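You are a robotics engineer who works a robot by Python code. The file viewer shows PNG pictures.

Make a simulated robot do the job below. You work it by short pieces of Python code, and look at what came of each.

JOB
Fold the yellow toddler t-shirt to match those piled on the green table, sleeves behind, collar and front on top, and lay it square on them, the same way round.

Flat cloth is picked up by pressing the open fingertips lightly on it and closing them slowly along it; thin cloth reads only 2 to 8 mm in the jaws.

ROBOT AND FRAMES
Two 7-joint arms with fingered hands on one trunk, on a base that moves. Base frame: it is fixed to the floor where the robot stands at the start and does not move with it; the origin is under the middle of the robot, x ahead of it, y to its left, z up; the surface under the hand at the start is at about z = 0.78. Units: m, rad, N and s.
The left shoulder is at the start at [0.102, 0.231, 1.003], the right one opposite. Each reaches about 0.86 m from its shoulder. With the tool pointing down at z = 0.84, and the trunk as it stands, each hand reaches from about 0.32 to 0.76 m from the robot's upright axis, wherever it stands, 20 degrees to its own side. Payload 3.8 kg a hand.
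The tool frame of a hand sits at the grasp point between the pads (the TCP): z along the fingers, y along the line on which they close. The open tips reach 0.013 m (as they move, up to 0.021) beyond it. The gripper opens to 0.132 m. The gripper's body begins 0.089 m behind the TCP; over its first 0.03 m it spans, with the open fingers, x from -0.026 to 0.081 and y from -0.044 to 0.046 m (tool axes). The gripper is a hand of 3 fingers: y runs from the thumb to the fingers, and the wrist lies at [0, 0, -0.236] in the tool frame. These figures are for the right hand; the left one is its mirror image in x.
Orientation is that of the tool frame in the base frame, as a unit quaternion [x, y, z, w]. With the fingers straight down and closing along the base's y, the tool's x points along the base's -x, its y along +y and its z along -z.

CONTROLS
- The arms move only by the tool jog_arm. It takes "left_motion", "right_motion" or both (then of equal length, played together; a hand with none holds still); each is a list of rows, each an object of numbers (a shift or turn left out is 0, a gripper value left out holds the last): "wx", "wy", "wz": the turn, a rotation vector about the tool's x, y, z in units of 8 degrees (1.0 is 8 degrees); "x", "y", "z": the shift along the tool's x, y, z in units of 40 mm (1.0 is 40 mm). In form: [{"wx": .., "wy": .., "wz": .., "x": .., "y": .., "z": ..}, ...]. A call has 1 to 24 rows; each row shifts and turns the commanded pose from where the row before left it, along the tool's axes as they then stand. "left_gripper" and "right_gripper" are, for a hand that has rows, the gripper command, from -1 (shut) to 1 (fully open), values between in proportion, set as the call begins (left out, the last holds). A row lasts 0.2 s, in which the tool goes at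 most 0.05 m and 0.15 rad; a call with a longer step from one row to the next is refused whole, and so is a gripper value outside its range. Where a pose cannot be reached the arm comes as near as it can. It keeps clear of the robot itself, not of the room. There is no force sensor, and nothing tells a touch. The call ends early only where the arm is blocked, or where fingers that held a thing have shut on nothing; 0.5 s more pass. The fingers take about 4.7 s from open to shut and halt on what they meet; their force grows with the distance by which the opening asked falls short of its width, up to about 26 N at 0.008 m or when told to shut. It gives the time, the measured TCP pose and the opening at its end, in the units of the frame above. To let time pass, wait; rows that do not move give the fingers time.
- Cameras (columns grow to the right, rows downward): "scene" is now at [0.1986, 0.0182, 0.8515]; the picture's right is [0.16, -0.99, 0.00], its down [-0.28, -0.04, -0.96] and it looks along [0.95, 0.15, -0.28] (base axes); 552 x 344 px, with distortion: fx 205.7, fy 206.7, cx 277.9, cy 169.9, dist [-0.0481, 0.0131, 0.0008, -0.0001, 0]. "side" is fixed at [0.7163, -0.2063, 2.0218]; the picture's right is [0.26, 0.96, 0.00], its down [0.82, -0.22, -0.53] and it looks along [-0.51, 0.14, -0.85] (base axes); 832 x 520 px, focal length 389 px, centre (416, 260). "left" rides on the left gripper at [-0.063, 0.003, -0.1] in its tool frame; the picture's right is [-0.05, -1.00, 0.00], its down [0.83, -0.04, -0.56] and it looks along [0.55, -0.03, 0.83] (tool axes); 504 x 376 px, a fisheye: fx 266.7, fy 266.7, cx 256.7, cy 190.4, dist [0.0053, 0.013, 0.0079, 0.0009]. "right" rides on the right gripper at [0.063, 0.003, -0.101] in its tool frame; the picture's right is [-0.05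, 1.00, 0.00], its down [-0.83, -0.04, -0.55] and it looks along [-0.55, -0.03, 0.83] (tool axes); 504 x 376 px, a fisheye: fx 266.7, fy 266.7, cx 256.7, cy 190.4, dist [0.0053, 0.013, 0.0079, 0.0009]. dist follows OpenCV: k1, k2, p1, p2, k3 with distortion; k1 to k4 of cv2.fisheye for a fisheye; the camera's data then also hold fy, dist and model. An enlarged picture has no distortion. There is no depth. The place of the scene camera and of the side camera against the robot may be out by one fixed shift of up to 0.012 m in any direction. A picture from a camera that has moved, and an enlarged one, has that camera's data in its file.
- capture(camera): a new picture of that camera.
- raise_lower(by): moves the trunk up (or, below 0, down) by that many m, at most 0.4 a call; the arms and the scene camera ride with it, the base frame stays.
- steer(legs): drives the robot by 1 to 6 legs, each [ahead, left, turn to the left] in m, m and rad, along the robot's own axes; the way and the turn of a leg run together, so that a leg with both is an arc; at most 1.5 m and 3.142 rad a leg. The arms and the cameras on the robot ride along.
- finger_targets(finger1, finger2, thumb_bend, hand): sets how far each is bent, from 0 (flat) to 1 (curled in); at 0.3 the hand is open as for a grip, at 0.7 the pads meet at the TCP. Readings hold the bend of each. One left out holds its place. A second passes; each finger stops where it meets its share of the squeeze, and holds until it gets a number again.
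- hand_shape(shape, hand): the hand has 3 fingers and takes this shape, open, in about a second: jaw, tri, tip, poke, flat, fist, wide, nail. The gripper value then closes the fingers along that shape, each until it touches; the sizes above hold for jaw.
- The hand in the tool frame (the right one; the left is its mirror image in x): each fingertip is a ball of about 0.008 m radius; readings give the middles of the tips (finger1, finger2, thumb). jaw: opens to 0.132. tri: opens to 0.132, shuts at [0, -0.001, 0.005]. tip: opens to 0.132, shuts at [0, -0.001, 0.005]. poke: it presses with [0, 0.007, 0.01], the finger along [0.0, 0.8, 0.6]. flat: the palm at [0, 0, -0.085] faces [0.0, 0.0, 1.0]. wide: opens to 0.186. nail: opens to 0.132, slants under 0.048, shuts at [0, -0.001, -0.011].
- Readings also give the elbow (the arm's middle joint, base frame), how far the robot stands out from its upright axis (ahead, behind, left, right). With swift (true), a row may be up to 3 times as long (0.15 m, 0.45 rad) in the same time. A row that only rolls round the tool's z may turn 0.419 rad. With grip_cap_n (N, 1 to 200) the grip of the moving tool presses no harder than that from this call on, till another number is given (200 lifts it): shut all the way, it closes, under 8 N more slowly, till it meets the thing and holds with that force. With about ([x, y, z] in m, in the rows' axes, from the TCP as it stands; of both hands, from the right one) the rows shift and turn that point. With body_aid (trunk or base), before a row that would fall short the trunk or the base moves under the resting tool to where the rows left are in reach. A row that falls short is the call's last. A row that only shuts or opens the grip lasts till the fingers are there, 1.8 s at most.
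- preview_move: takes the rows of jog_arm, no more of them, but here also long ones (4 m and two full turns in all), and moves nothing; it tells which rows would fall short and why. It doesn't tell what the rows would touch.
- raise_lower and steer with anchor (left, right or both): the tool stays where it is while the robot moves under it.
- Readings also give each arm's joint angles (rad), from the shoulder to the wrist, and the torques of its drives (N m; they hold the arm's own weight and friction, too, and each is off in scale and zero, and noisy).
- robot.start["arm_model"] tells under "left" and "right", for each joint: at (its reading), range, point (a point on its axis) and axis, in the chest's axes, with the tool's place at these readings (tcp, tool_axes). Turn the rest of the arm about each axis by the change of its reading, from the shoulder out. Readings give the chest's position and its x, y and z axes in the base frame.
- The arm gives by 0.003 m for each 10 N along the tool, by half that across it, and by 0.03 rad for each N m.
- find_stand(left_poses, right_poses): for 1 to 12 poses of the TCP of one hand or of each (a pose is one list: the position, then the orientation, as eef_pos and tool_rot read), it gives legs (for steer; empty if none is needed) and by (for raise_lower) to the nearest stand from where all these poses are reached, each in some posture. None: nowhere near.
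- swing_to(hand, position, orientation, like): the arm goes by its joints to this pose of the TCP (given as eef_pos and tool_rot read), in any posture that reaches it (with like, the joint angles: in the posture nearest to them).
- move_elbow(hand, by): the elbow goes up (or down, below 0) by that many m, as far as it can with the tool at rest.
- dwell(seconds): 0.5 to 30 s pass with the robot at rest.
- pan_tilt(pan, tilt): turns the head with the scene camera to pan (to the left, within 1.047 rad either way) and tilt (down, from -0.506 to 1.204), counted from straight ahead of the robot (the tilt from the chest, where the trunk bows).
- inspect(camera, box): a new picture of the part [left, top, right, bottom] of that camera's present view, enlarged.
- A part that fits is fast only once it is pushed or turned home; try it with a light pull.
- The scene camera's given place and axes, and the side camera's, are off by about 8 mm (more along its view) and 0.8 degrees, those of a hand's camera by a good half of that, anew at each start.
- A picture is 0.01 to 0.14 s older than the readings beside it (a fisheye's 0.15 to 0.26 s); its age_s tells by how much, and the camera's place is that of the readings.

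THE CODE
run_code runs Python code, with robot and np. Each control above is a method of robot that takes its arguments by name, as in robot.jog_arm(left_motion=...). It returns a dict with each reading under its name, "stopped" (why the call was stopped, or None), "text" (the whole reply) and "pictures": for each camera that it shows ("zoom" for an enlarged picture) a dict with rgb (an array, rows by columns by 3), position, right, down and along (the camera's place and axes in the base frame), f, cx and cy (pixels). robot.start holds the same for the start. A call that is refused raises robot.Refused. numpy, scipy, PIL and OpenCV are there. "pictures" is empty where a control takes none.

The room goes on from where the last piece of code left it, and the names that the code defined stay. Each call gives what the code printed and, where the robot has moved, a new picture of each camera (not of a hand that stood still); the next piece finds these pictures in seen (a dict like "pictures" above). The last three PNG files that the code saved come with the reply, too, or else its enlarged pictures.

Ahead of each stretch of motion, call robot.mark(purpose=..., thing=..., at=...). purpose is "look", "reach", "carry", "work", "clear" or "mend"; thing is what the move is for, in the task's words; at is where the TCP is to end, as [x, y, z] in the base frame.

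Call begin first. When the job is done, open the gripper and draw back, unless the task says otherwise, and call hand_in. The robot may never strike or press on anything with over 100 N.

Request:
begin()

```text
The code runs in /workdir/runs/start0.
t: 0.0
left_eef_pos: [0.5139, 0.2743, 1.0118]
left_tool_rot: [-0.002, 1.0, 0.0, 0.004]
left_gripper_width: 0.1318
left_shape: jaw
left_bend: [0.3, 0.3, 0.3]
left_fingertips: [[-0.0125, 0.0747, 0.0041], [0.0117, 0.0738, 0.0045], [0.0006, -0.0752, 0.0031]]
left_joint angles: [2.724, 1.407, -1.656, 1.573, -1.093, 1.838, -0.815]
left_joint torques: [11.46, -1.78, 3.74, -2.29, 0.03, 0.05, -0.16]
left_elbow: [0.2881, 0.4478, 1.155]
right_eef_pos: [0.4966, -0.2112, 1.0475]
right_tool_rot: [0.003, 1.0, 0.001, 0.003]
right_gripper_width: 0.1318
right_shape: jaw
right_bend: [0.3, 0.3, 0.3]
right_fingertips: [[0.0118, 0.0739, 0.0058], [-0.0115, 0.0742, 0.004], [-0.0001, -0.0751, 0.004]]
right_joint angles: [2.777, 1.279, -1.595, 1.552, -1.014, 1.88, 2.478]
right_joint torques: [10.98, 0.17, 6.33, -2.28, 0.1, -0.03, 0.18]
right_elbow: [0.3039, -0.4152, 1.1772]
trunk travel left (down, up): [-0.284, 0.197]
robot x, y, heading: [0.0048, 0.003, 0.002]
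stands out: [0.6, 0.29, 0.52, 0.48]
chest position: [0.0575, -0.0, 0.9876]
chest axes: [[0.8346, 0.0, -0.5509], [0.0, 1.0, 0.0], [0.5509, 0.0, 0.8346]]
head pan, tilt: [0.159, 0.288]
at 0 s; pictures: scene, right, left, side
```

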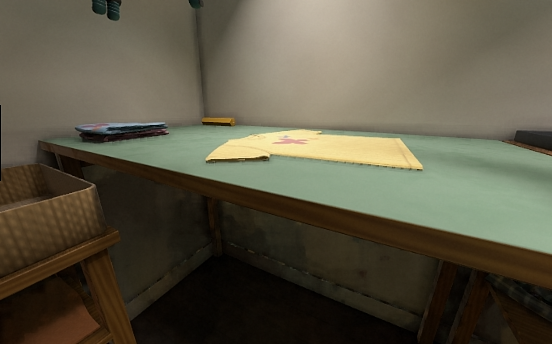

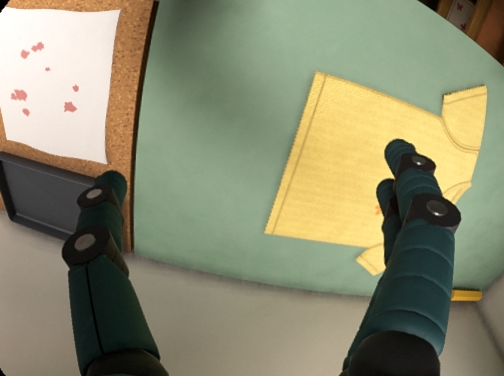

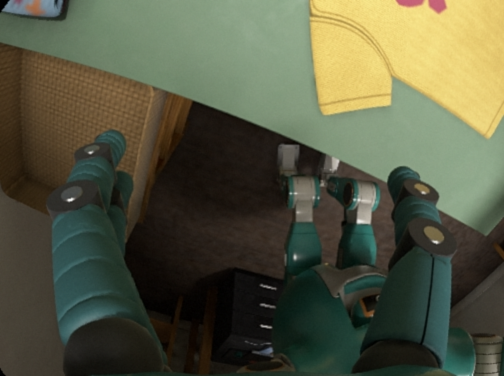

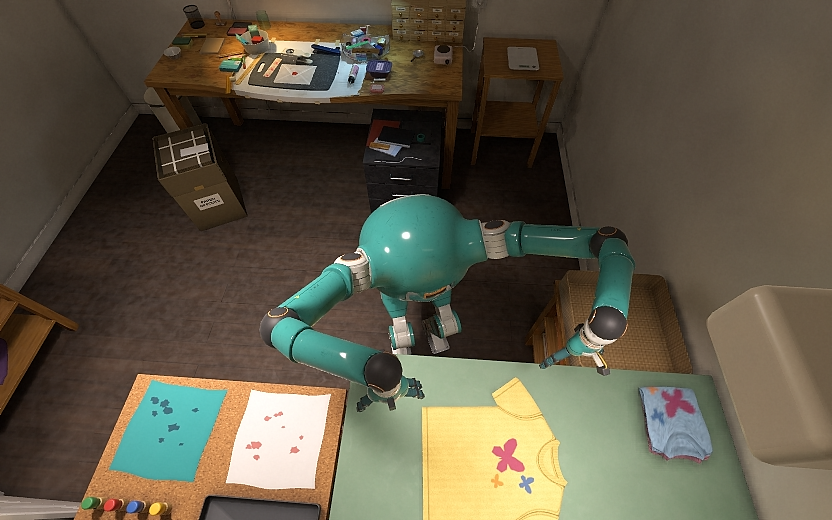

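```python
import json
from PIL import Image
print(robot.start.keys())
for k,v in robot.start['pictures'].items():
    print(k,{a:(b if a!='rgb' else b.shape) for a,b in v.items()})
print(robot.start['arm_model'])
r=robot.inspect(camera='side',box=[620,370,740,480]); 
print({a:(b if a!='rgb' else b.shape) for a,b in r['pictures']['zoom'].items()})
zp=r['pictures']['zoom']
r=robot.inspect(camera='side',box=[400,360,600,520]); zs=r['pictures']['zoom']
r=robot.inspect(camera='scene',box=[60,100,190,160]); zsc=r['pictures']['zoom']
```

```text
dict_keys(['stopped', 'text', 't', 'left_eef_pos', 'left_tool_rot', 'left_gripper_width', 'left_shape', 'left_bend', 'left_fingertips', 'left_joint angles', 'left_joint torques', 'left_elbow', 'right_eef_pos', 'right_tool_rot', 'right_gripper_width', 'right_shape', 'right_bend', 'right_fingertips', 'right_joint angles', 'right_joint torques', 'right_elbow', 'trunk travel left (down, up)', 'robot x, y, heading', 'stands out', 'chest position', 'chest axes', 'head pan, tilt', 'pictures', 'arm_model'])
scene {'position': array([0.1986, 0.0182, 0.8515]), 'right': array([ 0.1583, -0.9874,  0.    ]), 'down': array([-0.2805, -0.045 , -0.9588]), 'along': array([ 0.9467,  0.1518, -0.2841]), 'f': 205.7, 'cx': 277.9, 'cy': 169.9, 'fy': 206.7, 'dist': array([-0.0481,  0.0131,  0.0008, -0.0001,  0.    ]), 'model': 'radial', 'age_s': 0.038, 'rgb': (344, 552, 3)}
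right {'position': array([ 0.4334, -0.2073,  1.148 ]), 'right': array([0.0579, 0.9983, 0.0017]), 'down': array([ 0.8268, -0.0489,  0.5604]), 'along': array([ 0.5595, -0.031 , -0.8283]), 'f': 266.7, 'cx': 256.7, 'cy': 190.4, 'fy': 266.7, 'dist': array([0.0053, 0.013 , 0.0079, 0.0009]), 'model': 'fisheye', 'age_s': 0.216, 'rgb': (376, 504, 3)}
left {'position': array([0.5757, 0.2775, 1.1125]), 'right': array([ 0.0559, -0.9985,  0.0012]), 'down': array([-0.8351, -0.0461,  0.5483]), 'along': array([-0.5473, -0.0317, -0.8363]), 'f': 266.7, 'cx': 256.7, 'cy': 190.4, 'fy': 266.7, 'dist': array([0.0053, 0.013 , 0.0079, 0.0009]), 'model': 'fisheye', 'age_s': 0.228, 'rgb': (376, 504, 3)}
side {'position': array([ 0.7163, -0.2063,  2.0218]), 'right': array([0.264 , 0.9645, 0.    ]), 'down': array([ 0.8202, -0.2244, -0.5263]), 'along': array([-0.5076,  0.1389, -0.8503]), 'f': 389.3, 'cx': 416.0, 'cy': 260.0, 'age_s': 0.079, 'rgb': (520, 832, 3)}
{'left': {'at': [2.72446, 1.40656, -1.65649, 1.57237, -1.09188, 1.83836, -0.81489], 'range': [[-1.15192, 2.96706], [-0.40143, 2.56563], [-2.56563, 2.56563], [0.03491, 2.51327], [-2.86234, 2.86234], [-2.00713, 2.00713], [-3.00197, 3.00197]], 'point': [[0.02, 0.1739, 0.0], [0.0283, 0.2314, 0.0373], [0.0458, 0.3023, 0.1007], [0.0997, 0.4483, 0.2667], [0.1469, 0.4074, 0.3444], [0.2357, 0.2743, 0.4683], [0.2663, 0.2742, 0.4226]], 'axis': [[0.0, -0.9553, -0.2955], [-0.9143, -0.1197, 0.387], [-0.1814, -0.7333, -0.6553], [0.8799, 0.1766, -0.4411], [-0.4389, 0.6578, -0.6121], [0.5671, 0.7312, 0.3791], [-0.5561, 0.0004, 0.8311]], 'slides': [False, False, False, False, False, False, False], 'tcp': [0.3672, 0.2742, 0.2719], 'tool_axes': [[-0.8311, -0.0052, -0.5561], [-0.0041, 1.0, -0.0032], [0.5561, -0.0004, -0.8311]]}, 'right': {'at': [2.77769, 1.27915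, -1.59488, 1.55195, -1.01351, 1.88024, 2.47819], 'range': [[-1.15192, 2.96706], [-0.40143, 2.56563], [-2.56563, 2.56563], [0.03491, 2.51327], [-2.86234, 2.86234], [-2.00713, 2.00713], [-3.00197, 3.00197]], 'point': [[0.02, -0.1739, 0.0], [0.0273, -0.2313, 0.0377], [0.0465, -0.293, 0.1096], [0.1007, -0.4148, 0.2941], [0.137, -0.3629, 0.3712], [0.2021, -0.2117, 0.4889], [0.2326, -0.2117, 0.4431]], 'axis': [[0.0, -0.9553, 0.2955], [0.9345, -0.1052, -0.3401], [0.1986, -0.6389, 0.7432], [-0.9271, 0.1235, 0.3538], [0.3215, 0.7471, 0.5817], [-0.6537, 0.6196, -0.4344], [0.5545, 0.0016, -0.8322]], 'slides': [False, False, False, False, False, False, False], 'tcp': [0.3331, -0.2114, 0.2922], 'tool_axes': [[-0.8322, 0.0048, -0.5545], [0.0031, 1.0, 0.004], [0.5545, 0.0016, -0.8322]]}}
{'position': array([ 0.7163, -0.2063,  2.0218]), 'right': array([0.264 , 0.9645, 0.    ]), 'down': array([ 0.8202, -0.2244, -0.5263]), 'along': array([-0.5076,  0.1389, -0.8503]), 'f': 1840.5, 'cx': -832.0, 'cy': -520.0, 'age_s': 0.079, 'rgb': (520, 832, 3)}
at 0 s; pictures: 002_zoom.png, 003_zoom.png, 004_zoom.png
```

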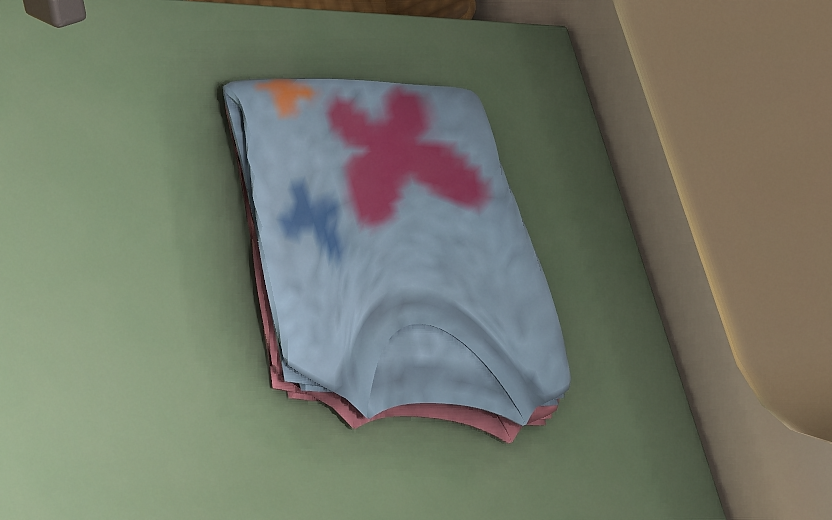

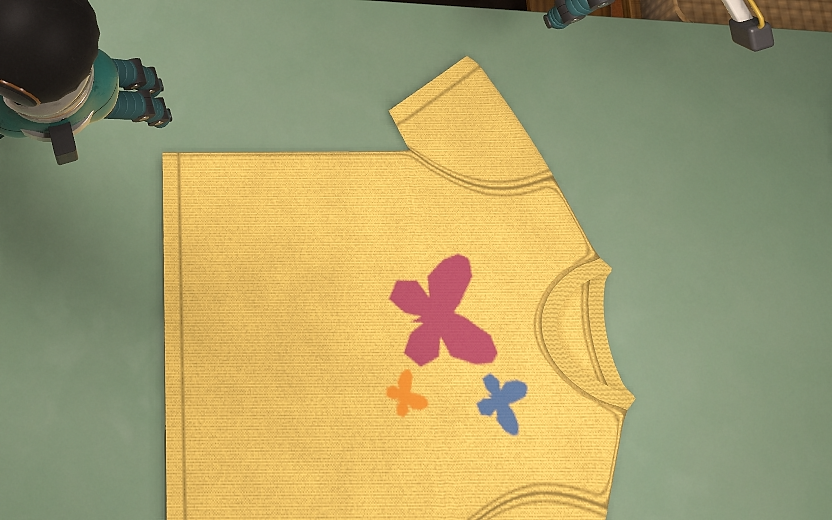

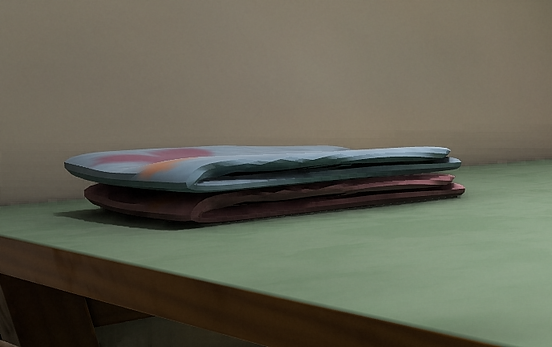

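```python
import cv2
from PIL import Image, ImageDraw
from scipy.spatial.transform import Rotation as Rot
def camR(c): return np.array([c['right'],c['down'],c['along']],float)
def proj(c,P):
    P=np.asarray(P,float); q=(P-c['position'])@camR(c).T
    x=q[...,0]/q[...,2]; y=q[...,1]/q[...,2]
    fx=c['f']; fy=c.get('fy',fx); m=c.get('model')
    if m=='fisheye':
        r=np.hypot(q[...,0],q[...,1]); th=np.arctan2(r,q[...,2]); k=c['dist']
        td=th*(1+k[0]*th**2+k[1]*th**4+k[2]*th**6+k[3]*th**8)
        x=td*q[...,0]/np.maximum(r,1e-9); y=td*q[...,1]/np.maximum(r,1e-9)
    elif m=='radial':
        k=c['dist']; r2=x*x+y*y; s=1+k[0]*r2+k[1]*r2**2+k[4]*r2**3
        x,y=x*s+2*k[2]*x*y+k[3]*(r2+2*x*x), y*s+k[2]*(r2+2*y*y)+2*k[3]*x*y
        x=np.where(q[...,2]>0,x,1e3)
    else:
        x=np.where(q[...,2]>0,x,1e3)
    return np.stack([fx*x+c['cx'],fy*y+c['cy']],-1)
def ray(c,uv):
    fx=c['f']; fy=c.get('fy',fx); m=c.get('model')
    K=np.array([[fx,0,c['cx']],[0,fy,c['cy']],[0,0,1.]]); p=np.array([[uv]],float)
    if m=='fisheye': n=cv2.fisheye.undistortPoints(p,K,np.array(c['dist'],float))[0,0]
    elif m=='radial': n=cv2.undistortPoints(p,K,np.array(c['dist'],float))[0,0]
    else: n=np.array([(uv[0]-c['cx'])/fx,(uv[1]-c['cy'])/fy])
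    d=np.array([n[0],n[1],1.])@camR(c); return d/np.linalg.norm(d)
def bp(c,uv,z):
    d=ray(c,uv); return c['position']+d*(z-c['position'][2])/d[2]
def tri(obs):
    A=np.zeros((3,3)); b=np.zeros(3)
    for c,uv in obs:
        d=ray(c,uv); M=np.eye(3)-np.outer(d,d); A+=M; b+=M@c['position']
    P=np.linalg.solve(A,b)
    return P,[float(np.linalg.norm(np.cross(P-c['position'],ray(c,uv)))) for c,uv in obs]
def ortho(c,z,xr=(0.25,1.05),yr=(-0.45,0.85),res=0.00125,grid=0.1,name=None):
    xs=np.arange(xr[1],xr[0],-res); ys=np.arange(yr[1],yr[0],-res)
    X,Y=np.meshgrid(xs,ys,indexing='ij'); uv=proj(c,np.stack([X,Y,np.full_like(X,z)],-1)).astype(np.float32)
    im=cv2.remap(np.ascontiguousarray(c['rgb']),uv[...,0],uv[...,1],cv2.INTER_CUBIC)
    im=Image.fromarray(im); d=ImageDraw.Draw(im,'RGBA')
    for x in np.arange(np.ceil(xr[0]/grid)*grid,xr[1],grid):
        v=(xr[1]-x)/res; d.line([(0,v),(im.width,v)],fill=(255,255,255,70)); d.text((2,v),'%.2f'%x,fill=(255,0,0,255))
    for y in np.arange(np.ceil(yr[0]/grid)*grid,yr[1],grid):
        u=(yr[1]-y)/res; d.line([(u,0),(u,im.height)],fill=(255,255,255,70)); d.text((u,2),'%.2f'%y,fill=(255,0,0,255))
    if name: im.save(name)
    return im
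S0=robot.start['pictures']
ortho(S0['side'],0.78,name='o1.png'); ortho(S0['right'],0.78,name='o2.png'); ortho(S0['left'],0.78,name='o3.png')
```

```text
at 0 s; pictures: o1.png, o2.png, o3.png
```

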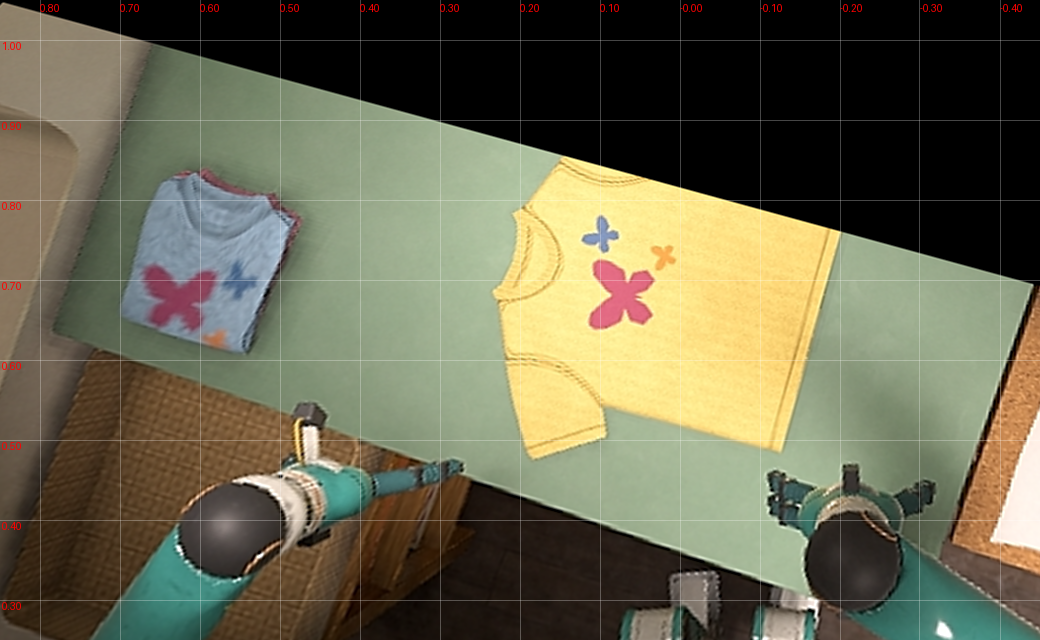

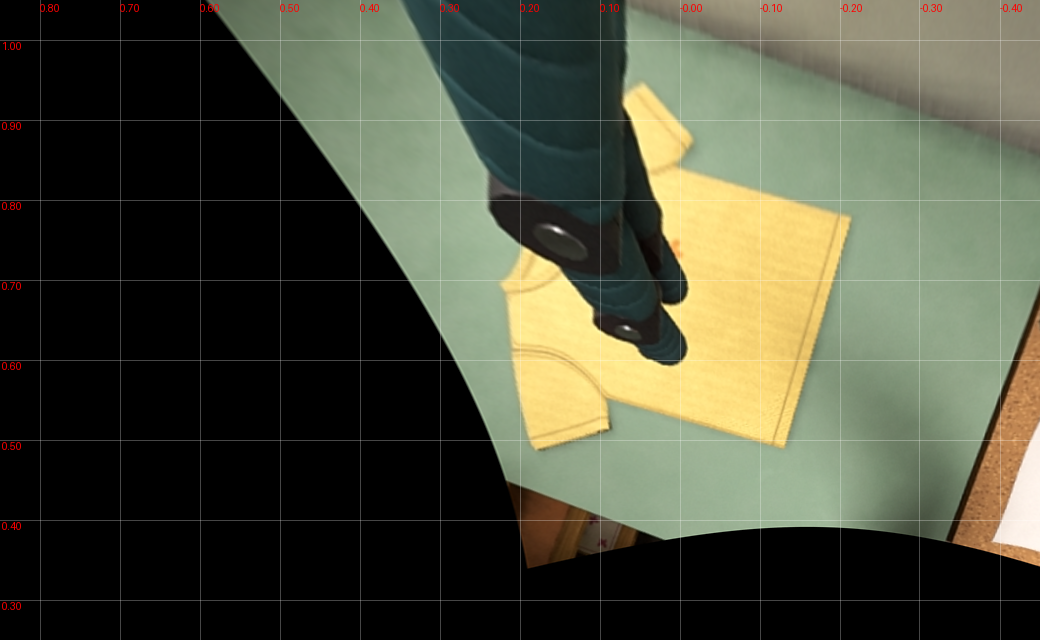

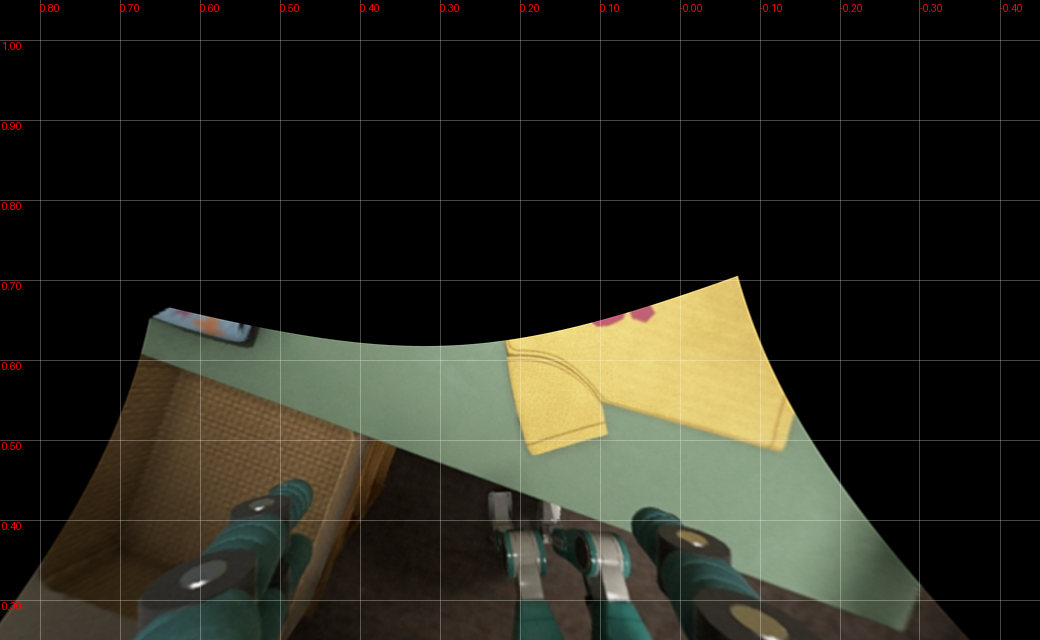

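```python
def zoom(cam,box):
    return robot.inspect(camera=cam,box=box)['pictures']['zoom']
z1=zoom('scene',[195,120,295,180]); z2=zoom('scene',[340,125,440,185]); z3=zoom('scene',[95,105,185,155])
```

```text
at 0 s; pictures: 005_zoom.png, 006_zoom.png, 007_zoom.png
```

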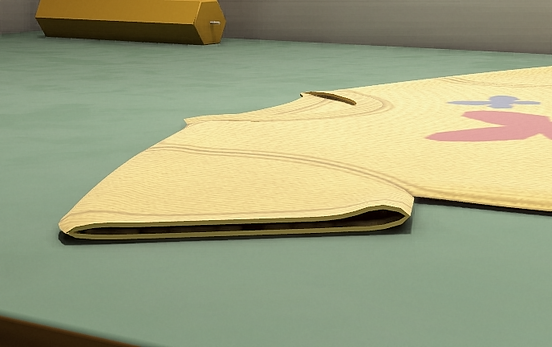

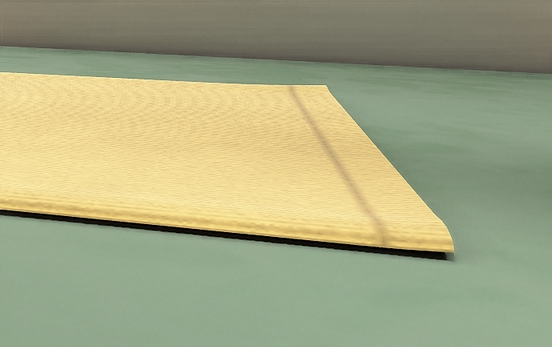

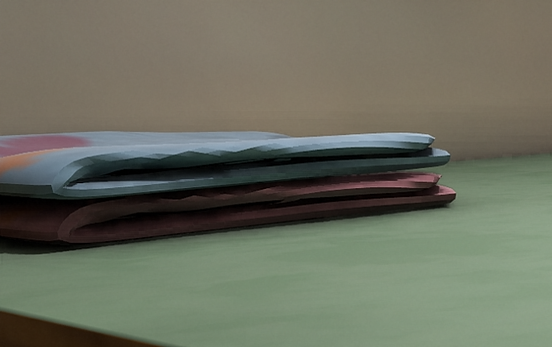

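```python
zr=zoom('right',[250,50,504,290]); zl=zoom('left',[290,0,504,160]); zs2=zoom('side',[500,240,832,520])
```

```text
at 0 s; pictures: 008_zoom.png, 009_zoom.png, 010_zoom.png
```

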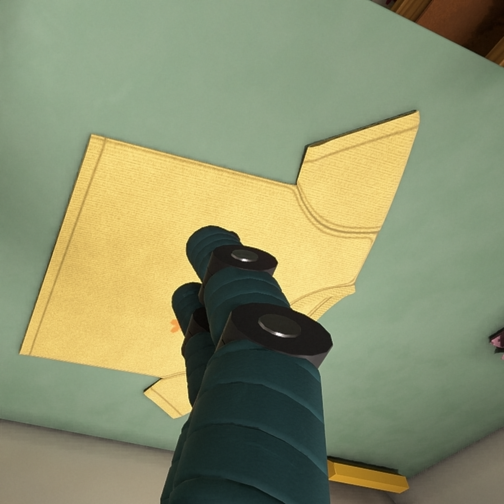

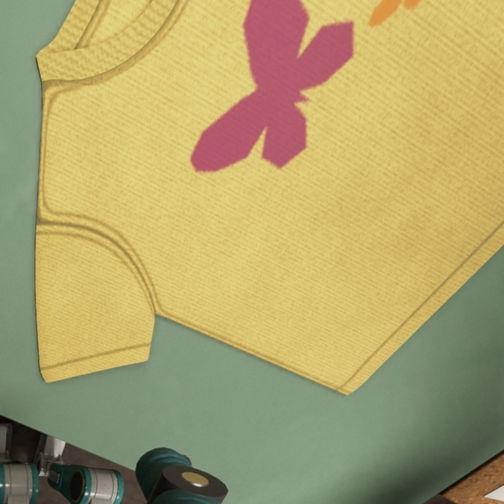

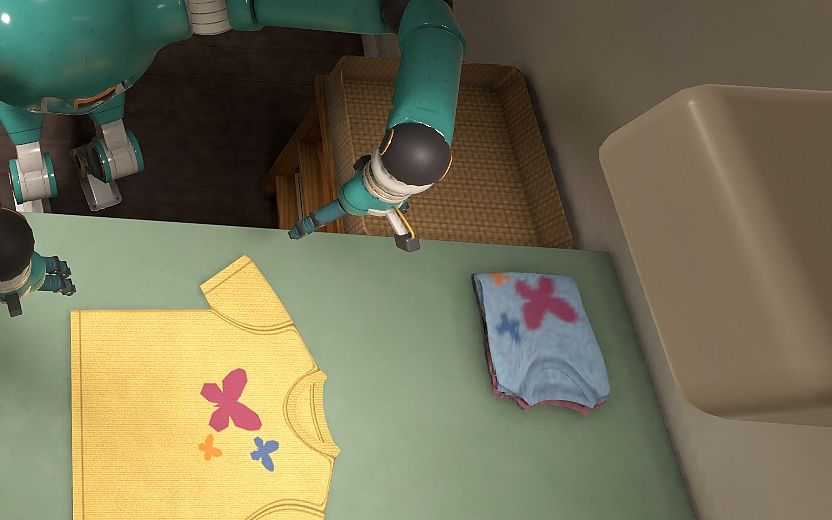

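```python
np.set_printoptions(precision=4,suppress=True,linewidth=160)
pts={'hemN':[(zr,(91,134)),(zl,(350,394)),(zs,(162,152))],
'slvN_top':[(zr,(417,110)),(zl,(45,382)),(zs,(471,56))],
'slvN_bot':[(zr,(305,146)),(zl,(149,360)),(zs,(389,111))],
'pitN':[(zr,(297,185)),(zl,(157,313)),(zs,(408,150))],
'neckN':[(zr,(356,290)),(zl,(36,57)),(zs,(612,270))]}
for k,o in pts.items():
    print(k,'RL',tri(o[:2]),'all',tri(o)[0],'side@.785',bp(*o[2],0.785),'R',bp(*o[0],0.785),'L',bp(*o[1],0.785))
print('hemF',bp(zr,(20,354),0.785),'slvF',bp(zr,(144,391),0.785),bp(zr,(176,418),0.785),'pitF',bp(zr,(160,377),0.785))
print('neckF',bp(zs,(635,398),0.785))
print('scene', tri([(z1,(60,230))]+pts['slvN_top']), tri([(z2,(454,248))]+pts['hemN']))
for uv in [(223,85),(478,92),(570,390),(527,424),(370,417),(284,368),(284,381)]:
    print('pile',uv,bp(zp,uv,0.81))
print(tri([(zp,(223,88)),(zsc,(186,186))]), tri([(zp,(478,92)),(zsc,(64,164))]))
for uv in [(10,211),(270,227),(608,252),(692,519)]: print('table',bp(zs2,uv,0.78))
for uv in [(346,390),(330,519),(712,376)]: print('table',bp(S0['side'],uv,0.78))
for uv in [(262,80),(330,56),(522,67),(570,245),(335,225)]: print('basket',bp(zs2,uv,0.7),bp(zs2,uv,0.6))
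```

```text
hemN RL (array([ 0.4883, -0.1286,  0.7805]), [0.002259986960912182, 0.002259986960912256]) all [ 0.4878 -0.127   0.7817] side@.785 [ 0.487  -0.1252  0.785 ] R [ 0.4898 -0.1301  0.785 ] L [ 0.4875 -0.1222  0.785 ]
slvN_top RL (array([0.4844, 0.1833, 0.7787]), [0.003877145450868079, 0.003877145450868029]) all [0.4831 0.1853 0.7801] side@.785 [0.4807 0.1877 0.785 ] R [0.487  0.1748 0.785 ] L [0.4824 0.186  0.785 ]
slvN_bot RL (array([0.5109, 0.0879, 0.7801]), [0.003444692334560382, 0.0034446923345603465]) all [0.5099 0.0899 0.7816] side@.785 [0.5081 0.0923 0.785 ] R [0.5131 0.0829 0.785 ] L [0.5086 0.0916 0.785 ]
pitN RL (array([0.5506, 0.0957, 0.7799]), [0.002850850530985724, 0.0028508505309857587]) all [0.5488 0.0962 0.7813] side@.785 [0.5459 0.0966 0.785 ] R [0.5517 0.0909 0.785 ] L [0.5483 0.0994 0.785 ]
neckN RL (array([0.6943, 0.2312, 0.7761]), [0.0027913812702188108, 0.0027913812702186794]) all [0.6919 0.2325 0.7789] side@.785 [0.6892 0.2341 0.785 ] R [0.6912 0.2211 0.785 ] L [0.6884 0.2332 0.785 ]
hemF [ 0.7763 -0.2108  0.785 ] slvF [ 0.8677 -0.0174  0.785 ] [0.9398 0.0482 0.785 ] pitF [0.837  0.0019 0.785 ]
neckF [0.7848 0.2082 0.785 ]
scene (array([0.4836, 0.1835, 0.7782]), [0.006385319036702439, 0.004630355265799231, 0.003159576543516581, 0.007182548941418582]) (array([ 0.4867, -0.1288,  0.7785]), [0.0045838458745244845, 0.004066834843387258, 0.0012023338464370798, 0.004141171764046682])
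pile (223, 85) [0.6137 0.5255 0.81  ]
pile (478, 92) [0.6608 0.681  0.81  ]
pile (570, 390) [0.8244 0.6259 0.81  ]
pile (527, 424) [0.8331 0.5898 0.81  ]
pile (370, 417) [0.8056 0.503  0.81  ]
pile (284, 368) [0.7692 0.4691 0.81  ]
pile (284, 381) [0.7754 0.4651 0.81  ]
(array([0.618 , 0.5256, 0.8013]), [0.004761688951405098, 0.004761688951404968]) (array([0.6651, 0.6767, 0.8091]), [0.0058370433515052235, 0.005837043351505068])
table [ 0.2989 -0.1821  0.78  ]
table [0.4458 0.247  0.78  ]
table [0.6379 0.7854 0.78  ]
table [0.9954 0.6551 0.78  ]
table [ 0.376  -0.3388  0.78  ]
table [ 0.6954 -0.4375  0.78  ]
table [0.6393 0.7868 0.78  ]
basket [0.1391 0.3872 0.7   ] [0.0954 0.4321 0.6   ]
basket [0.1237 0.5494 0.7   ] [0.0789 0.6065 0.6   ]
basket [0.2543 0.9254 0.7   ] [0.2194 1.011  0.6   ]
basket [0.6036 0.7906 0.7   ] [0.5951 0.8661 0.6   ]
basket [0.4567 0.3939 0.7   ] [0.4371 0.4393 0.6   ]
at 0 s; pictures: none, as the robot has not moved
```

```python
za=zoom('side',[330,170,700,400]); zb=zoom('scene',[0,130,280,344]); zc=zoom('left',[0,20,400,376])
```

```text
at 0 s; pictures: 011_zoom.png, 012_zoom.png, 013_zoom.png
```

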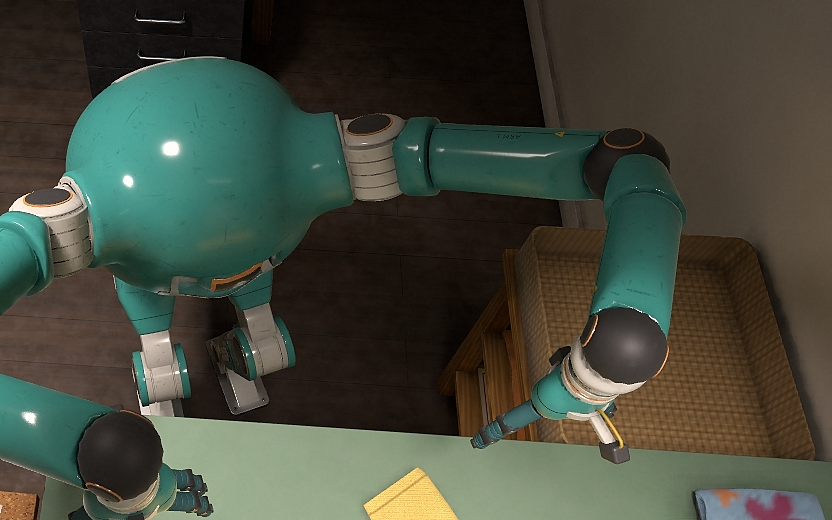

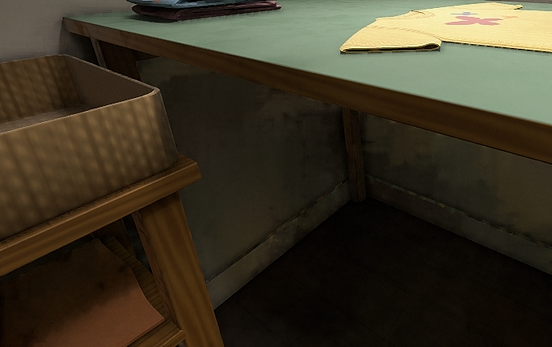

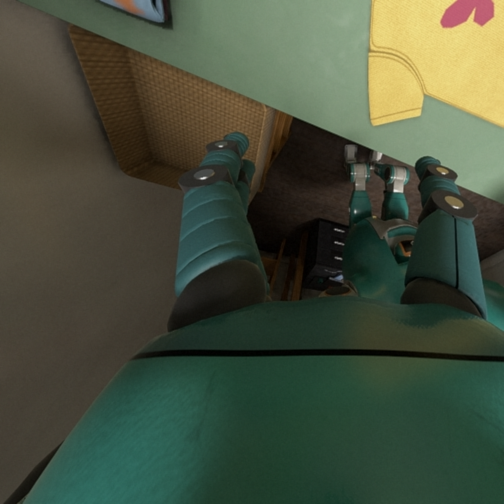

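```python
print('basket corner far-right',tri([(zb,(160,90)),(S0['left'],(163,92))]))
print('stool top corner',tri([(zb,(197,162)),(S0['left'],(190,100))]))
for z in (0.6,0.65,0.7,0.75):
    print(z,'basket rim side',bp(za,(522,245),z),bp(za,(545,420),z),'scene',bp(zb,(160,90),z),bp(zb,(0,133),z))
for z in (0.5,0.55,0.6,0.65):
    print(z,'stool top side',bp(za,(504,250),z),bp(za,(530,430),z),'scene',bp(zb,(197,162),z),bp(zb,(0,257),z))
print('stool foot',bp(za,(440,392),0.0))
print('knee L',tri([(za,(262,348)),(S0['left'],(303,192))]),'knee R',tri([(za,(161,374)),(S0['left'],(360,196))]))
print('toe L',bp(za,(250,410),0.02), 'leg', bp(zb,(358,200),0))
print('ball', bp(za,(190,58),1.05), bp(za,(200,296),0.93))
```

```text
basket corner far-right (array([0.4906, 0.4143, 0.7179]), [0.0018578612623081307, 0.0018578612623080743])
stool top corner (array([0.4672, 0.3797, 0.6401]), [0.015401146876380637, 0.01540114687638077])
0.6 basket rim side [0.1153 0.5904 0.6   ] [0.4276 0.4766 0.6   ] scene [0.7477 0.7576 0.6   ] [0.5425 0.8137 0.6   ]
0.65 basket rim side [0.1364 0.5624 0.65  ] [0.4378 0.4526 0.65  ] scene [0.6385 0.6106 0.65  ] [0.4741 0.6556 0.65  ]
0.7 basket rim side [0.1575 0.5344 0.7   ] [0.4479 0.4286 0.7   ] scene [0.5294 0.4636 0.7   ] [0.4057 0.4974 0.7   ]
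0.75 basket rim side [0.1787 0.5064 0.75  ] [0.4581 0.4046 0.75  ] scene [0.4202 0.3166 0.75  ] [0.3374 0.3392 0.75  ]
0.5 stool top side [0.0739 0.6069 0.5   ] [0.4167 0.4907 0.5   ] scene [0.6506 0.5877 0.5   ] [0.427  0.6422 0.5   ]
0.55 stool top side [0.095  0.5802 0.55  ] [0.4265 0.4678 0.55  ] scene [0.5863 0.5067 0.55  ] [0.3945 0.5535 0.55  ]
0.6 stool top side [0.1161 0.5535 0.6   ] [0.4364 0.4449 0.6   ] scene [0.522  0.4257 0.6   ] [0.362  0.4647 0.6   ]
0.65 stool top side [0.1372 0.5268 0.65  ] [0.4462 0.422  0.65  ] scene [0.4577 0.3447 0.65  ] [0.3295 0.3759 0.65  ]
stool foot [0.1771 0.5541 0.    ]
knee L (array([0.108 , 0.1004, 0.3975]), [0.0017710864293339534, 0.001771086429334113]) knee R (array([ 0.1052, -0.1044,  0.3973]), [0.0008144645880198528, 0.0008144645880198073])
toe L [0.1053 0.0986 0.02  ] leg [1.1698 0.5488 0.    ]
ball [-0.1059  0.0135  1.05  ] [ 0.2109 -0.0586  0.93  ]
at 0 s; pictures: none, as the robot has not moved
```

```python
robot.mark(purpose='look',thing='the pile and the wall unit above it',at=[0.72,0.58,0.81])
r=robot.pan_tilt(pan=0.6,tilt=-0.15)
print(r['text']); c=r['pictures']['scene']; sc1=c
print({a:b for a,b in c.items() if a!='rgb'})
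```

```text
t: 1.3
left_eef_pos: [0.5139, 0.2743, 1.0118]
left_tool_rot: [-0.002, 1.0, 0.0, 0.004]
left_gripper_width: 0.1318
left_shape: jaw
left_bend: [0.3, 0.3, 0.3]
left_fingertips: [[-0.0125, 0.0747, 0.0041], [0.0117, 0.0738, 0.0045], [0.0006, -0.0752, 0.0031]]
left_joint angles: [2.724, 1.407, -1.656, 1.573, -1.093, 1.838, -0.815]
left_joint torques: [11.59, -1.71, 3.71, -2.34, 0.04, 0.03, -0.16]
left_elbow: [0.2881, 0.4478, 1.155]
right_eef_pos: [0.4966, -0.2112, 1.0475]
right_tool_rot: [0.003, 1.0, 0.001, 0.003]
right_gripper_width: 0.1318
right_shape: jaw
right_bend: [0.3, 0.3, 0.3]
right_fingertips: [[0.0118, 0.0739, 0.0058], [-0.0115, 0.0742, 0.004], [-0.0001, -0.0751, 0.004]]
right_joint angles: [2.777, 1.279, -1.595, 1.552, -1.014, 1.88, 2.478]
right_joint torques: [11.13, 0.08, 5.86, -2.09, 0.08, -0.04, 0.15]
right_elbow: [0.3039, -0.4152, 1.1772]
trunk travel left (down, up): [-0.284, 0.197]
robot x, y, heading: [0.0048, 0.003, 0.002]
stands out: [0.6, 0.29, 0.52, 0.48]
chest position: [0.0575, -0.0, 0.9876]
chest axes: [[0.8346, 0.0, -0.5509], [0.0, 1.0, 0.0], [0.5509, 0.0, 0.8346]]
head pan, tilt: [0.6, 0.0]
cut short: leg 1
Traceback (most recent call last):
  File "code8", line 3, in <module>
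    print(r['text']); c=r['pictures']['scene']; sc1=c
                        ~~~~~~~~~~~~~^^^^^^^^^
KeyError: 'scene'
at 1 s; pictures: scene, side
```

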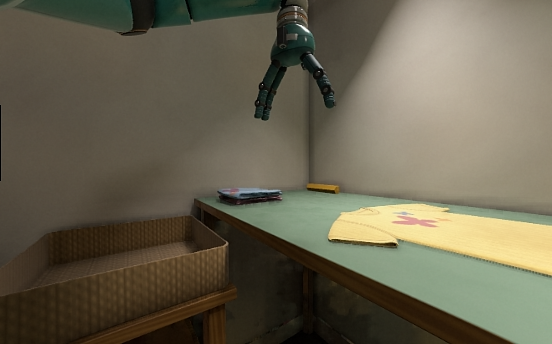

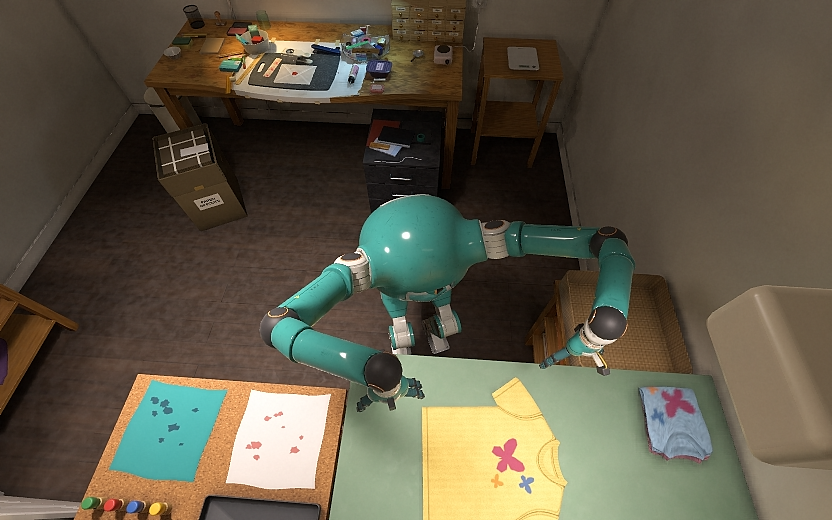

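```python
from scipy.optimize import least_squares
AM=robot.start['arm_model']
def fk(hand,q):
    m=AM[hand]; R=np.eye(3); t=np.zeros(3); pts=[]
    for i in range(7):
        p=np.array(m['point'][i]); ax=np.array(m['axis'][i]); ax/=np.linalg.norm(ax)
        pts.append(R@p+t)
        Ri=Rot.from_rotvec(ax*(q[i]-m['at'][i])).as_matrix()
        t=t+R@(p-Ri@p); R=R@Ri
    return R@np.array(m['tcp'])+t, R@np.array(m['tool_axes']).T, pts
def chest_at(x,y,h,z=0.9876,dx=0.0575):
    Rz=Rot.from_euler('z',h).as_matrix(); C=np.array(robot.start['chest axes']).T
    return np.array([x,y,0])+Rz@np.array([dx,0,z]), Rz@C
def ik(hand,P,Rt,ch,q0=None,w=0.003):
    m=AM[hand]; rg=np.array(m['range']); q0=np.array(m['at'] if q0 is None else q0)
    Pl=ch[1].T@(P-ch[0]); Rl=ch[1].T@Rt
    def f(q):
        p,R,_=fk(hand,q); return np.r_[p-Pl,0.2*Rot.from_matrix(R@Rl.T).as_rotvec(),w*(q-q0)]
    s=least_squares(f,np.clip(q0,rg[:,0]+.031,rg[:,1]-.031),bounds=(rg[:,0]+.03,rg[:,1]-.03))
    pts=fk(hand,s.x)[2]
    return s.x,np.linalg.norm(s.fun[:6]),ch[0]+ch[1]@pts[3]
p,R,_=fk('left',AM['left']['at']); ch=chest_at(0,0,0); print(ch[0]+ch[1]@p, ch[1]@R)
H=np.array([0.632,-0.1685,0]); A=np.array([0.266,0.964,0]); A/=np.linalg.norm(A); B=np.array([A[1],-A[0],0]); Z=np.array([0,0,1.])
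def SP(a,b,z): return H+a*A+b*B+z*Z
def Rdown(x,tilt=0,lean=0):
    # tool x along x, fingers down; tilt (deg) turns the fingers toward tool +y; lean toward tool +x
    x=np.array(x,float); x/=np.linalg.norm(x); z=-Z; y=np.cross(z,x)
    return np.array([x,y,z]).T@Rot.from_euler('x',-tilt,degrees=True).as_matrix()@Rot.from_euler('y',lean,degrees=True).as_matrix()
ch=chest_at(0.133,0.166,-0.269)
for hand,a in (('left',0.355),('right',0.02)):
    q=None
    for b,z,t in [(0.082,0.9,0),(0.082,0.795,0),(-0.1,0.96,0),(-0.03,0.87,25),(0.04,0.81,20),(-0.12,0.795,0),(0.03,0.94,-10),(-0.13,0.81,-25)]:
        q,e,el=ik(hand,SP(a,b,z),Rdown(-A,t),ch,q if q is not None else np.array(AM[hand]['at'])+np.array([0,0,0,0,0,0,1.5 if hand=='left' else -1.5]))
        print(hand,b,z,t,q.round(2),round(e,4),el.round(2))
```

```text
[0.5138 0.2742 1.0122] [[-1.     -0.0052  0.0063]
 [-0.0052  1.     -0.0004]
 [-0.0063 -0.0004 -1.    ]]
left 0.082 0.9 0 [ 2.46  0.89 -1.7   1.03 -1.16  1.62  0.62] 0.0001 [0.6  0.37 1.11]
left 0.082 0.795 0 [ 2.31  0.9  -1.73  1.15 -1.22  1.42  0.68] 0.0 [0.61 0.38 1.07]
left -0.1 0.96 0 [ 2.68  1.28 -1.62  1.85 -1.04  1.65  1.11] 0.0001 [0.55 0.49 1.16]
left -0.03 0.87 25 [ 2.37  0.95 -1.67  1.19 -0.93  1.85  0.74] 0.0001 [0.6  0.39 1.09]
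left 0.04 0.81 20 [ 2.28  0.76 -1.71  0.83 -1.03  1.78  0.53] 0.0001 [0.61 0.33 1.05]
left -0.12 0.795 0 [ 2.33  1.3  -1.63  2.13 -1.35  1.36  1.28] 0.0001 [0.58 0.5  1.09]
left 0.03 0.94 -10 [ 2.51  1.13 -1.55  1.51 -1.31  1.57  0.91] 0.0001 [0.58 0.44 1.13]
left -0.13 0.81 -25 [ 2.94  1.23 -2.31  2.48 -1.81  0.98  1.78] 0.0045 [0.53 0.48 1.19]
right 0.082 0.9 0 [ 2.45  0.91 -1.68  1.03 -1.18  1.62  0.62] 0.0001 [ 0.43 -0.25  1.11]
right 0.082 0.795 0 [ 2.3   0.92 -1.71  1.15 -1.23  1.42  0.68] 0.0 [ 0.43 -0.26  1.06]
right -0.1 0.96 0 [ 2.66  1.29 -1.6   1.85 -1.05  1.66  1.11] 0.0001 [ 0.32 -0.32  1.16]
right -0.03 0.87 25 [ 2.36  0.96 -1.65  1.2  -0.94  1.86  0.74] 0.0001 [ 0.42 -0.27  1.09]
right 0.04 0.81 20 [ 2.27  0.77 -1.69  0.84 -1.05  1.78  0.53] 0.0001 [ 0.46 -0.23  1.05]
right -0.12 0.795 0 [ 2.31  1.32 -1.62  2.13 -1.36  1.37  1.27] 0.0001 [ 0.34 -0.35  1.08]
right 0.03 0.94 -10 [ 2.5   1.14 -1.54  1.52 -1.31  1.58  0.91] 0.0001 [ 0.38 -0.3   1.13]
right -0.13 0.81 -25 [ 2.94  1.25 -2.31  2.48 -1.81  0.98  1.76] 0.0054 [ 0.31 -0.31  1.19]
at 1 s; pictures: none, as the robot has not moved
```

```python
def leg_to(cur,tgt):
    dh=tgt[2]-cur[2]; d=np.array(tgt[:2])-np.array(cur[:2]); m=cur[2]+dh/2
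    k=np.sinc(dh/2/np.pi); c,s=np.cos(m),np.sin(m)
    return [float((c*d[0]+s*d[1])/k),float((-s*d[0]+c*d[1])/k),float(dh)]
lg=leg_to([0.0048,0.003,0.002],[0.133,0.166,-0.269]); print(lg)
robot.mark(purpose='reach',thing='yellow t-shirt',at=SP(0.19,0.082,0.9).tolist())
r=robot.steer(legs=[lg]); print(r['stopped'])
r=robot.pan_tilt(pan=0.0,tilt=0.1); print(r['text']); last=r
```

```text
[0.10568647698881567, 0.17916128874032627, -0.271]
None
t: 5.2
left_eef_pos: [0.6973, 0.2899, 1.0119]
left_tool_rot: [0.132, 0.991, 0.0, 0.003]
left_gripper_width: 0.1318
left_shape: jaw
left_bend: [0.3, 0.3, 0.3]
left_fingertips: [[-0.0125, 0.0747, 0.0041], [0.0117, 0.0738, 0.0045], [0.0006, -0.0752, 0.0031]]
left_joint angles: [2.724, 1.407, -1.656, 1.573, -1.093, 1.838, -0.815]
left_joint torques: [11.47, -2.15, 3.7, -2.32, 0.03, 0.04, -0.16]
left_elbow: [0.526, 0.518, 1.1552]
right_eef_pos: [0.5511, -0.1735, 1.0476]
right_tool_rot: [0.136, 0.991, 0.0, 0.003]
right_gripper_width: 0.1318
right_shape: jaw
right_bend: [0.3, 0.3, 0.3]
right_fingertips: [[0.0118, 0.0739, 0.0058], [-0.0115, 0.0742, 0.004], [-0.0001, -0.0751, 0.004]]
right_joint angles: [2.777, 1.279, -1.595, 1.552, -1.014, 1.88, 2.478]
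right_joint torques: [10.74, 0.22, 6.43, -1.74, 0.07, -0.03, 0.19]
right_elbow: [0.311, -0.3179, 1.1772]
trunk travel left (down, up): [-0.284, 0.197]
robot x, y, heading: [0.1287, 0.1623, -0.271]
stands out: [0.6, 0.29, 0.52, 0.48]
chest position: [0.1845, 0.1472, 0.9873]
chest axes: [[0.8043, -0.2227, -0.5509], [0.2668, 0.9637, 0.0], [0.5309, -0.147, 0.8346]]
head pan, tilt: [0.002, 0.098]
at 5 s; pictures: scene, right, left, side
```

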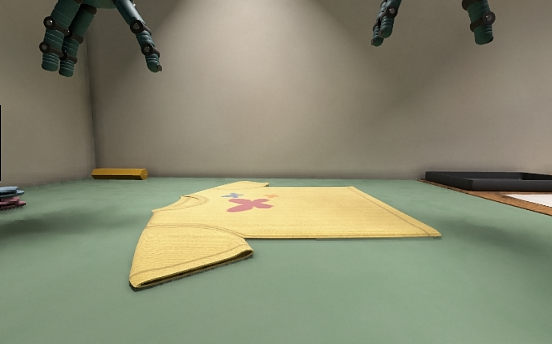

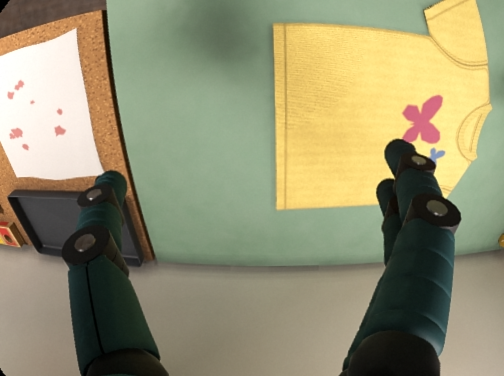

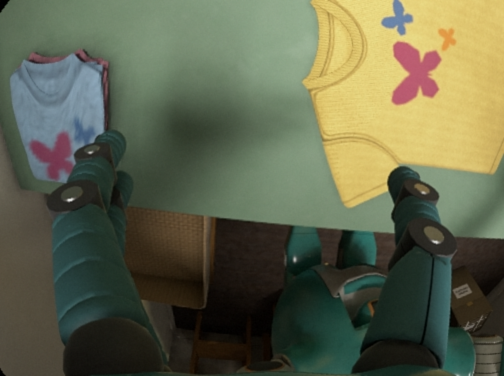

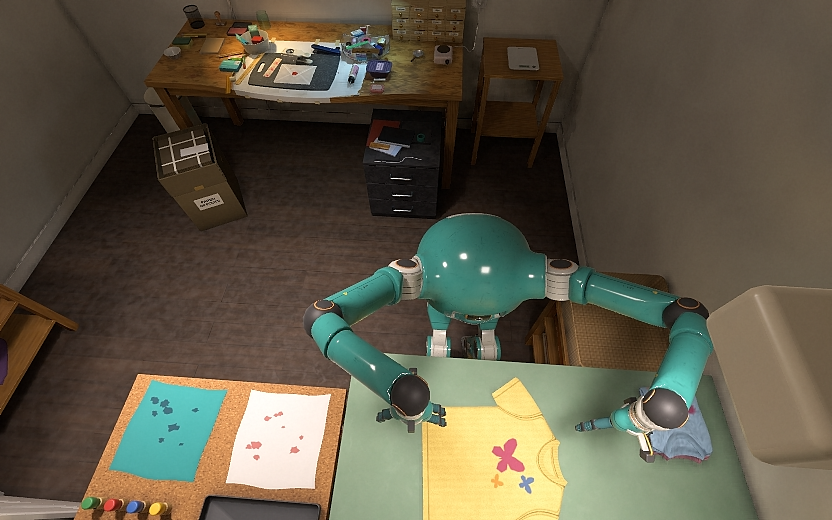

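```python
from scipy.spatial.transform import Slerp
def meas(r,h): return np.array(r[h+'_eef_pos'],float), Rot.from_quat(r[h+'_tool_rot']).as_matrix()
cmd={h:meas(last,h) for h in ('left','right')}
def rows_of(start,poses):
    rows=[]; p,R=start
    for P,Q in poses:
        d=R.T@(P-p)/0.04; w=Rot.from_matrix(R.T@Q).as_rotvec()/np.radians(8)
        rows.append(dict(x=float(d[0]),y=float(d[1]),z=float(d[2]),wx=float(w[0]),wy=float(w[1]),wz=float(w[2]))); p,R=P,Q
    return rows
def ease(n,k=0.6):
    t=np.arange(1,n+1)/n; return (1-k)*t+k*(3*t**2-2*t**3)
def line(start,end,n,k=0.6,bump=np.zeros(3)):
    sl=Slerp([0,1],Rot.from_matrix([start[1],end[1]]))
    return [(start[0]+(end[0]-start[0])*s+bump*4*s*(1-s),sl(min(s,1.0)).as_matrix()) for s in ease(n,k)]
def toS(P): return np.array([(P-H)@A,(P-H)@B,P[2]])
def status(r):
    print('t',r['t'],'stopped',r['stopped'])
    for h in ('left','right'):
        p,R=meas(r,h)
        print(h,'abz',toS(p),'err mm',((p-cmd[h][0])*1e3).round(1),'rot err',np.degrees(Rot.from_matrix(R@cmd[h][1].T).as_rotvec()).round(2),'w',r[h+'_gripper_width'],'bend',r[h+'_bend'])
        print('   tips',r[h+'_fingertips'],'tipz',np.array([(p+R@np.array(t))[2] for t in r[h+'_fingertips']]),'\n   q',r[h+'_joint angles'],'tau',r[h+'_joint torques'])
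def go(left=None,right=None,gl=None,gr=None,preview=False,quiet=False,**kw):
    global last
    a=dict(kw)
    if left is not None:
        a['left_motion']=rows_of(cmd['left'],left)
        if gl is not None and not preview: a['left_gripper']=float(gl)
    if right is not None:
        a['right_motion']=rows_of(cmd['right'],right)
        if gr is not None and not preview: a['right_gripper']=float(gr)
    if preview:
        r=robot.preview_move(**a); print(r['text']); return r
    r=robot.jog_arm(**a); last=r
    if left is not None: cmd['left']=left[-1]
    if right is not None: cmd['right']=right[-1]
    if not quiet: status(r)
    return r
def G(w): return 2*w/0.132-1
def orthoS(c,z,ar=(-0.1,0.5),br=(-0.3,0.3),res=0.001,grid=0.05,name=None,marks=()):
    bs=np.arange(br[1],br[0],-res); as_=np.arange(ar[1],ar[0],-res)
    Bg,Ag=np.meshgrid(bs,as_,indexing='ij'); P=H+Ag[...,None]*A+Bg[...,None]*B+z*Z
    uv=proj(c,P).astype(np.float32)
    im=Image.fromarray(cv2.remap(np.ascontiguousarray(c['rgb']),uv[...,0],uv[...,1],cv2.INTER_CUBIC)); d=ImageDraw.Draw(im,'RGBA')
    for b in np.arange(np.ceil(br[0]/grid)*grid,br[1],grid):
        v=(br[1]-b)/res; d.line([(0,v),(im.width,v)],fill=(0,0,255,50)); d.text((2,v),'%.2f'%b,fill=(255,0,0,255))
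    for a in np.arange(np.ceil(ar[0]/grid)*grid,ar[1],grid):
        u=(ar[1]-a)/res; d.line([(u,0),(u,im.height)],fill=(0,0,255,50)); d.text((u,2),'%.2f'%a,fill=(255,0,0,255))
    for a,b in marks:
        u=(ar[1]-a)/res; v=(br[1]-b)/res; d.ellipse([u-3,v-3,u+3,v+3],outline=(255,0,0,255))
    if name: im.save(name)
    return im
def hcat(ims,name):
    W=sum(i.width for i in ims); Hh=max(i.height for i in ims); o=Image.new('RGB',(W,Hh)); x=0
    for i in ims: o.paste(i,(x,0)); x+=i.width
    o.save(name)
S1=dict(seen)
hcat([orthoS(S1['left'],0.783),orthoS(S1['right'],0.783)],'a.png')
R0=Rdown(-A)
L=line(cmd['left'],(SP(0.353,0.082,0.83),R0),16); Rr=line(cmd['right'],(SP(0.022,0.082,0.83),R0),16)
go(L,Rr,preview=True)
robot.mark(purpose='reach',thing='yellow t-shirt, far fold line at shoulder and hem',at=SP(0.353,0.082,0.795).tolist())
r=go(L,Rr,G(0.056),G(0.056))
```

```text
every row is in reach
left fingertips at the last pose, as now bent (base frame): [[0.737, 0.181, 0.825], [0.73, 0.158, 0.825], [0.877, 0.13, 0.826]]
right fingertips at the last pose, as now bent (base frame): [[0.642, -0.161, 0.825], [0.649, -0.138, 0.825], [0.789, -0.19, 0.826]]
t 8.9 stopped None
left abz [0.3528 0.0819 0.8302] err mm [-0.1 -0.2  0.2] rot err [-0.   -0.   -0.17] w 0.0559 bend [0.53, 0.53, 0.52]
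   tips [[-0.0122, 0.0365, 0.0069], [0.0122, 0.0362, 0.006], [0.0003, -0.0375, 0.0041]] tipz [0.8233 0.8242 0.8261] 
   q [2.424, 0.895, -1.852, 1.108, -1.101, 1.426, 0.628] tau [17.34, 3.75, 3.17, -2.34, 0.0, -0.03, -0.19]
right abz [0.0216 0.0821 0.83  ] err mm [ 0.  -0.4  0. ] rot err [ 0.02  0.16 -0.01] w 0.0557 bend [0.53, 0.53, 0.53]
   tips [[0.0118, 0.0363, 0.005], [-0.0123, 0.0363, 0.005], [0.0003, -0.0372, 0.0043]] tipz [0.8251 0.8251 0.8256] 
   q [2.278, 0.899, -1.546, 1.098, -1.312, 1.564, 0.681] tau [16.09, 5.86, 6.83, -0.89, -0.04, -0.08, 0.23]
at 9 s; pictures: scene, right, left, side, a.png
```

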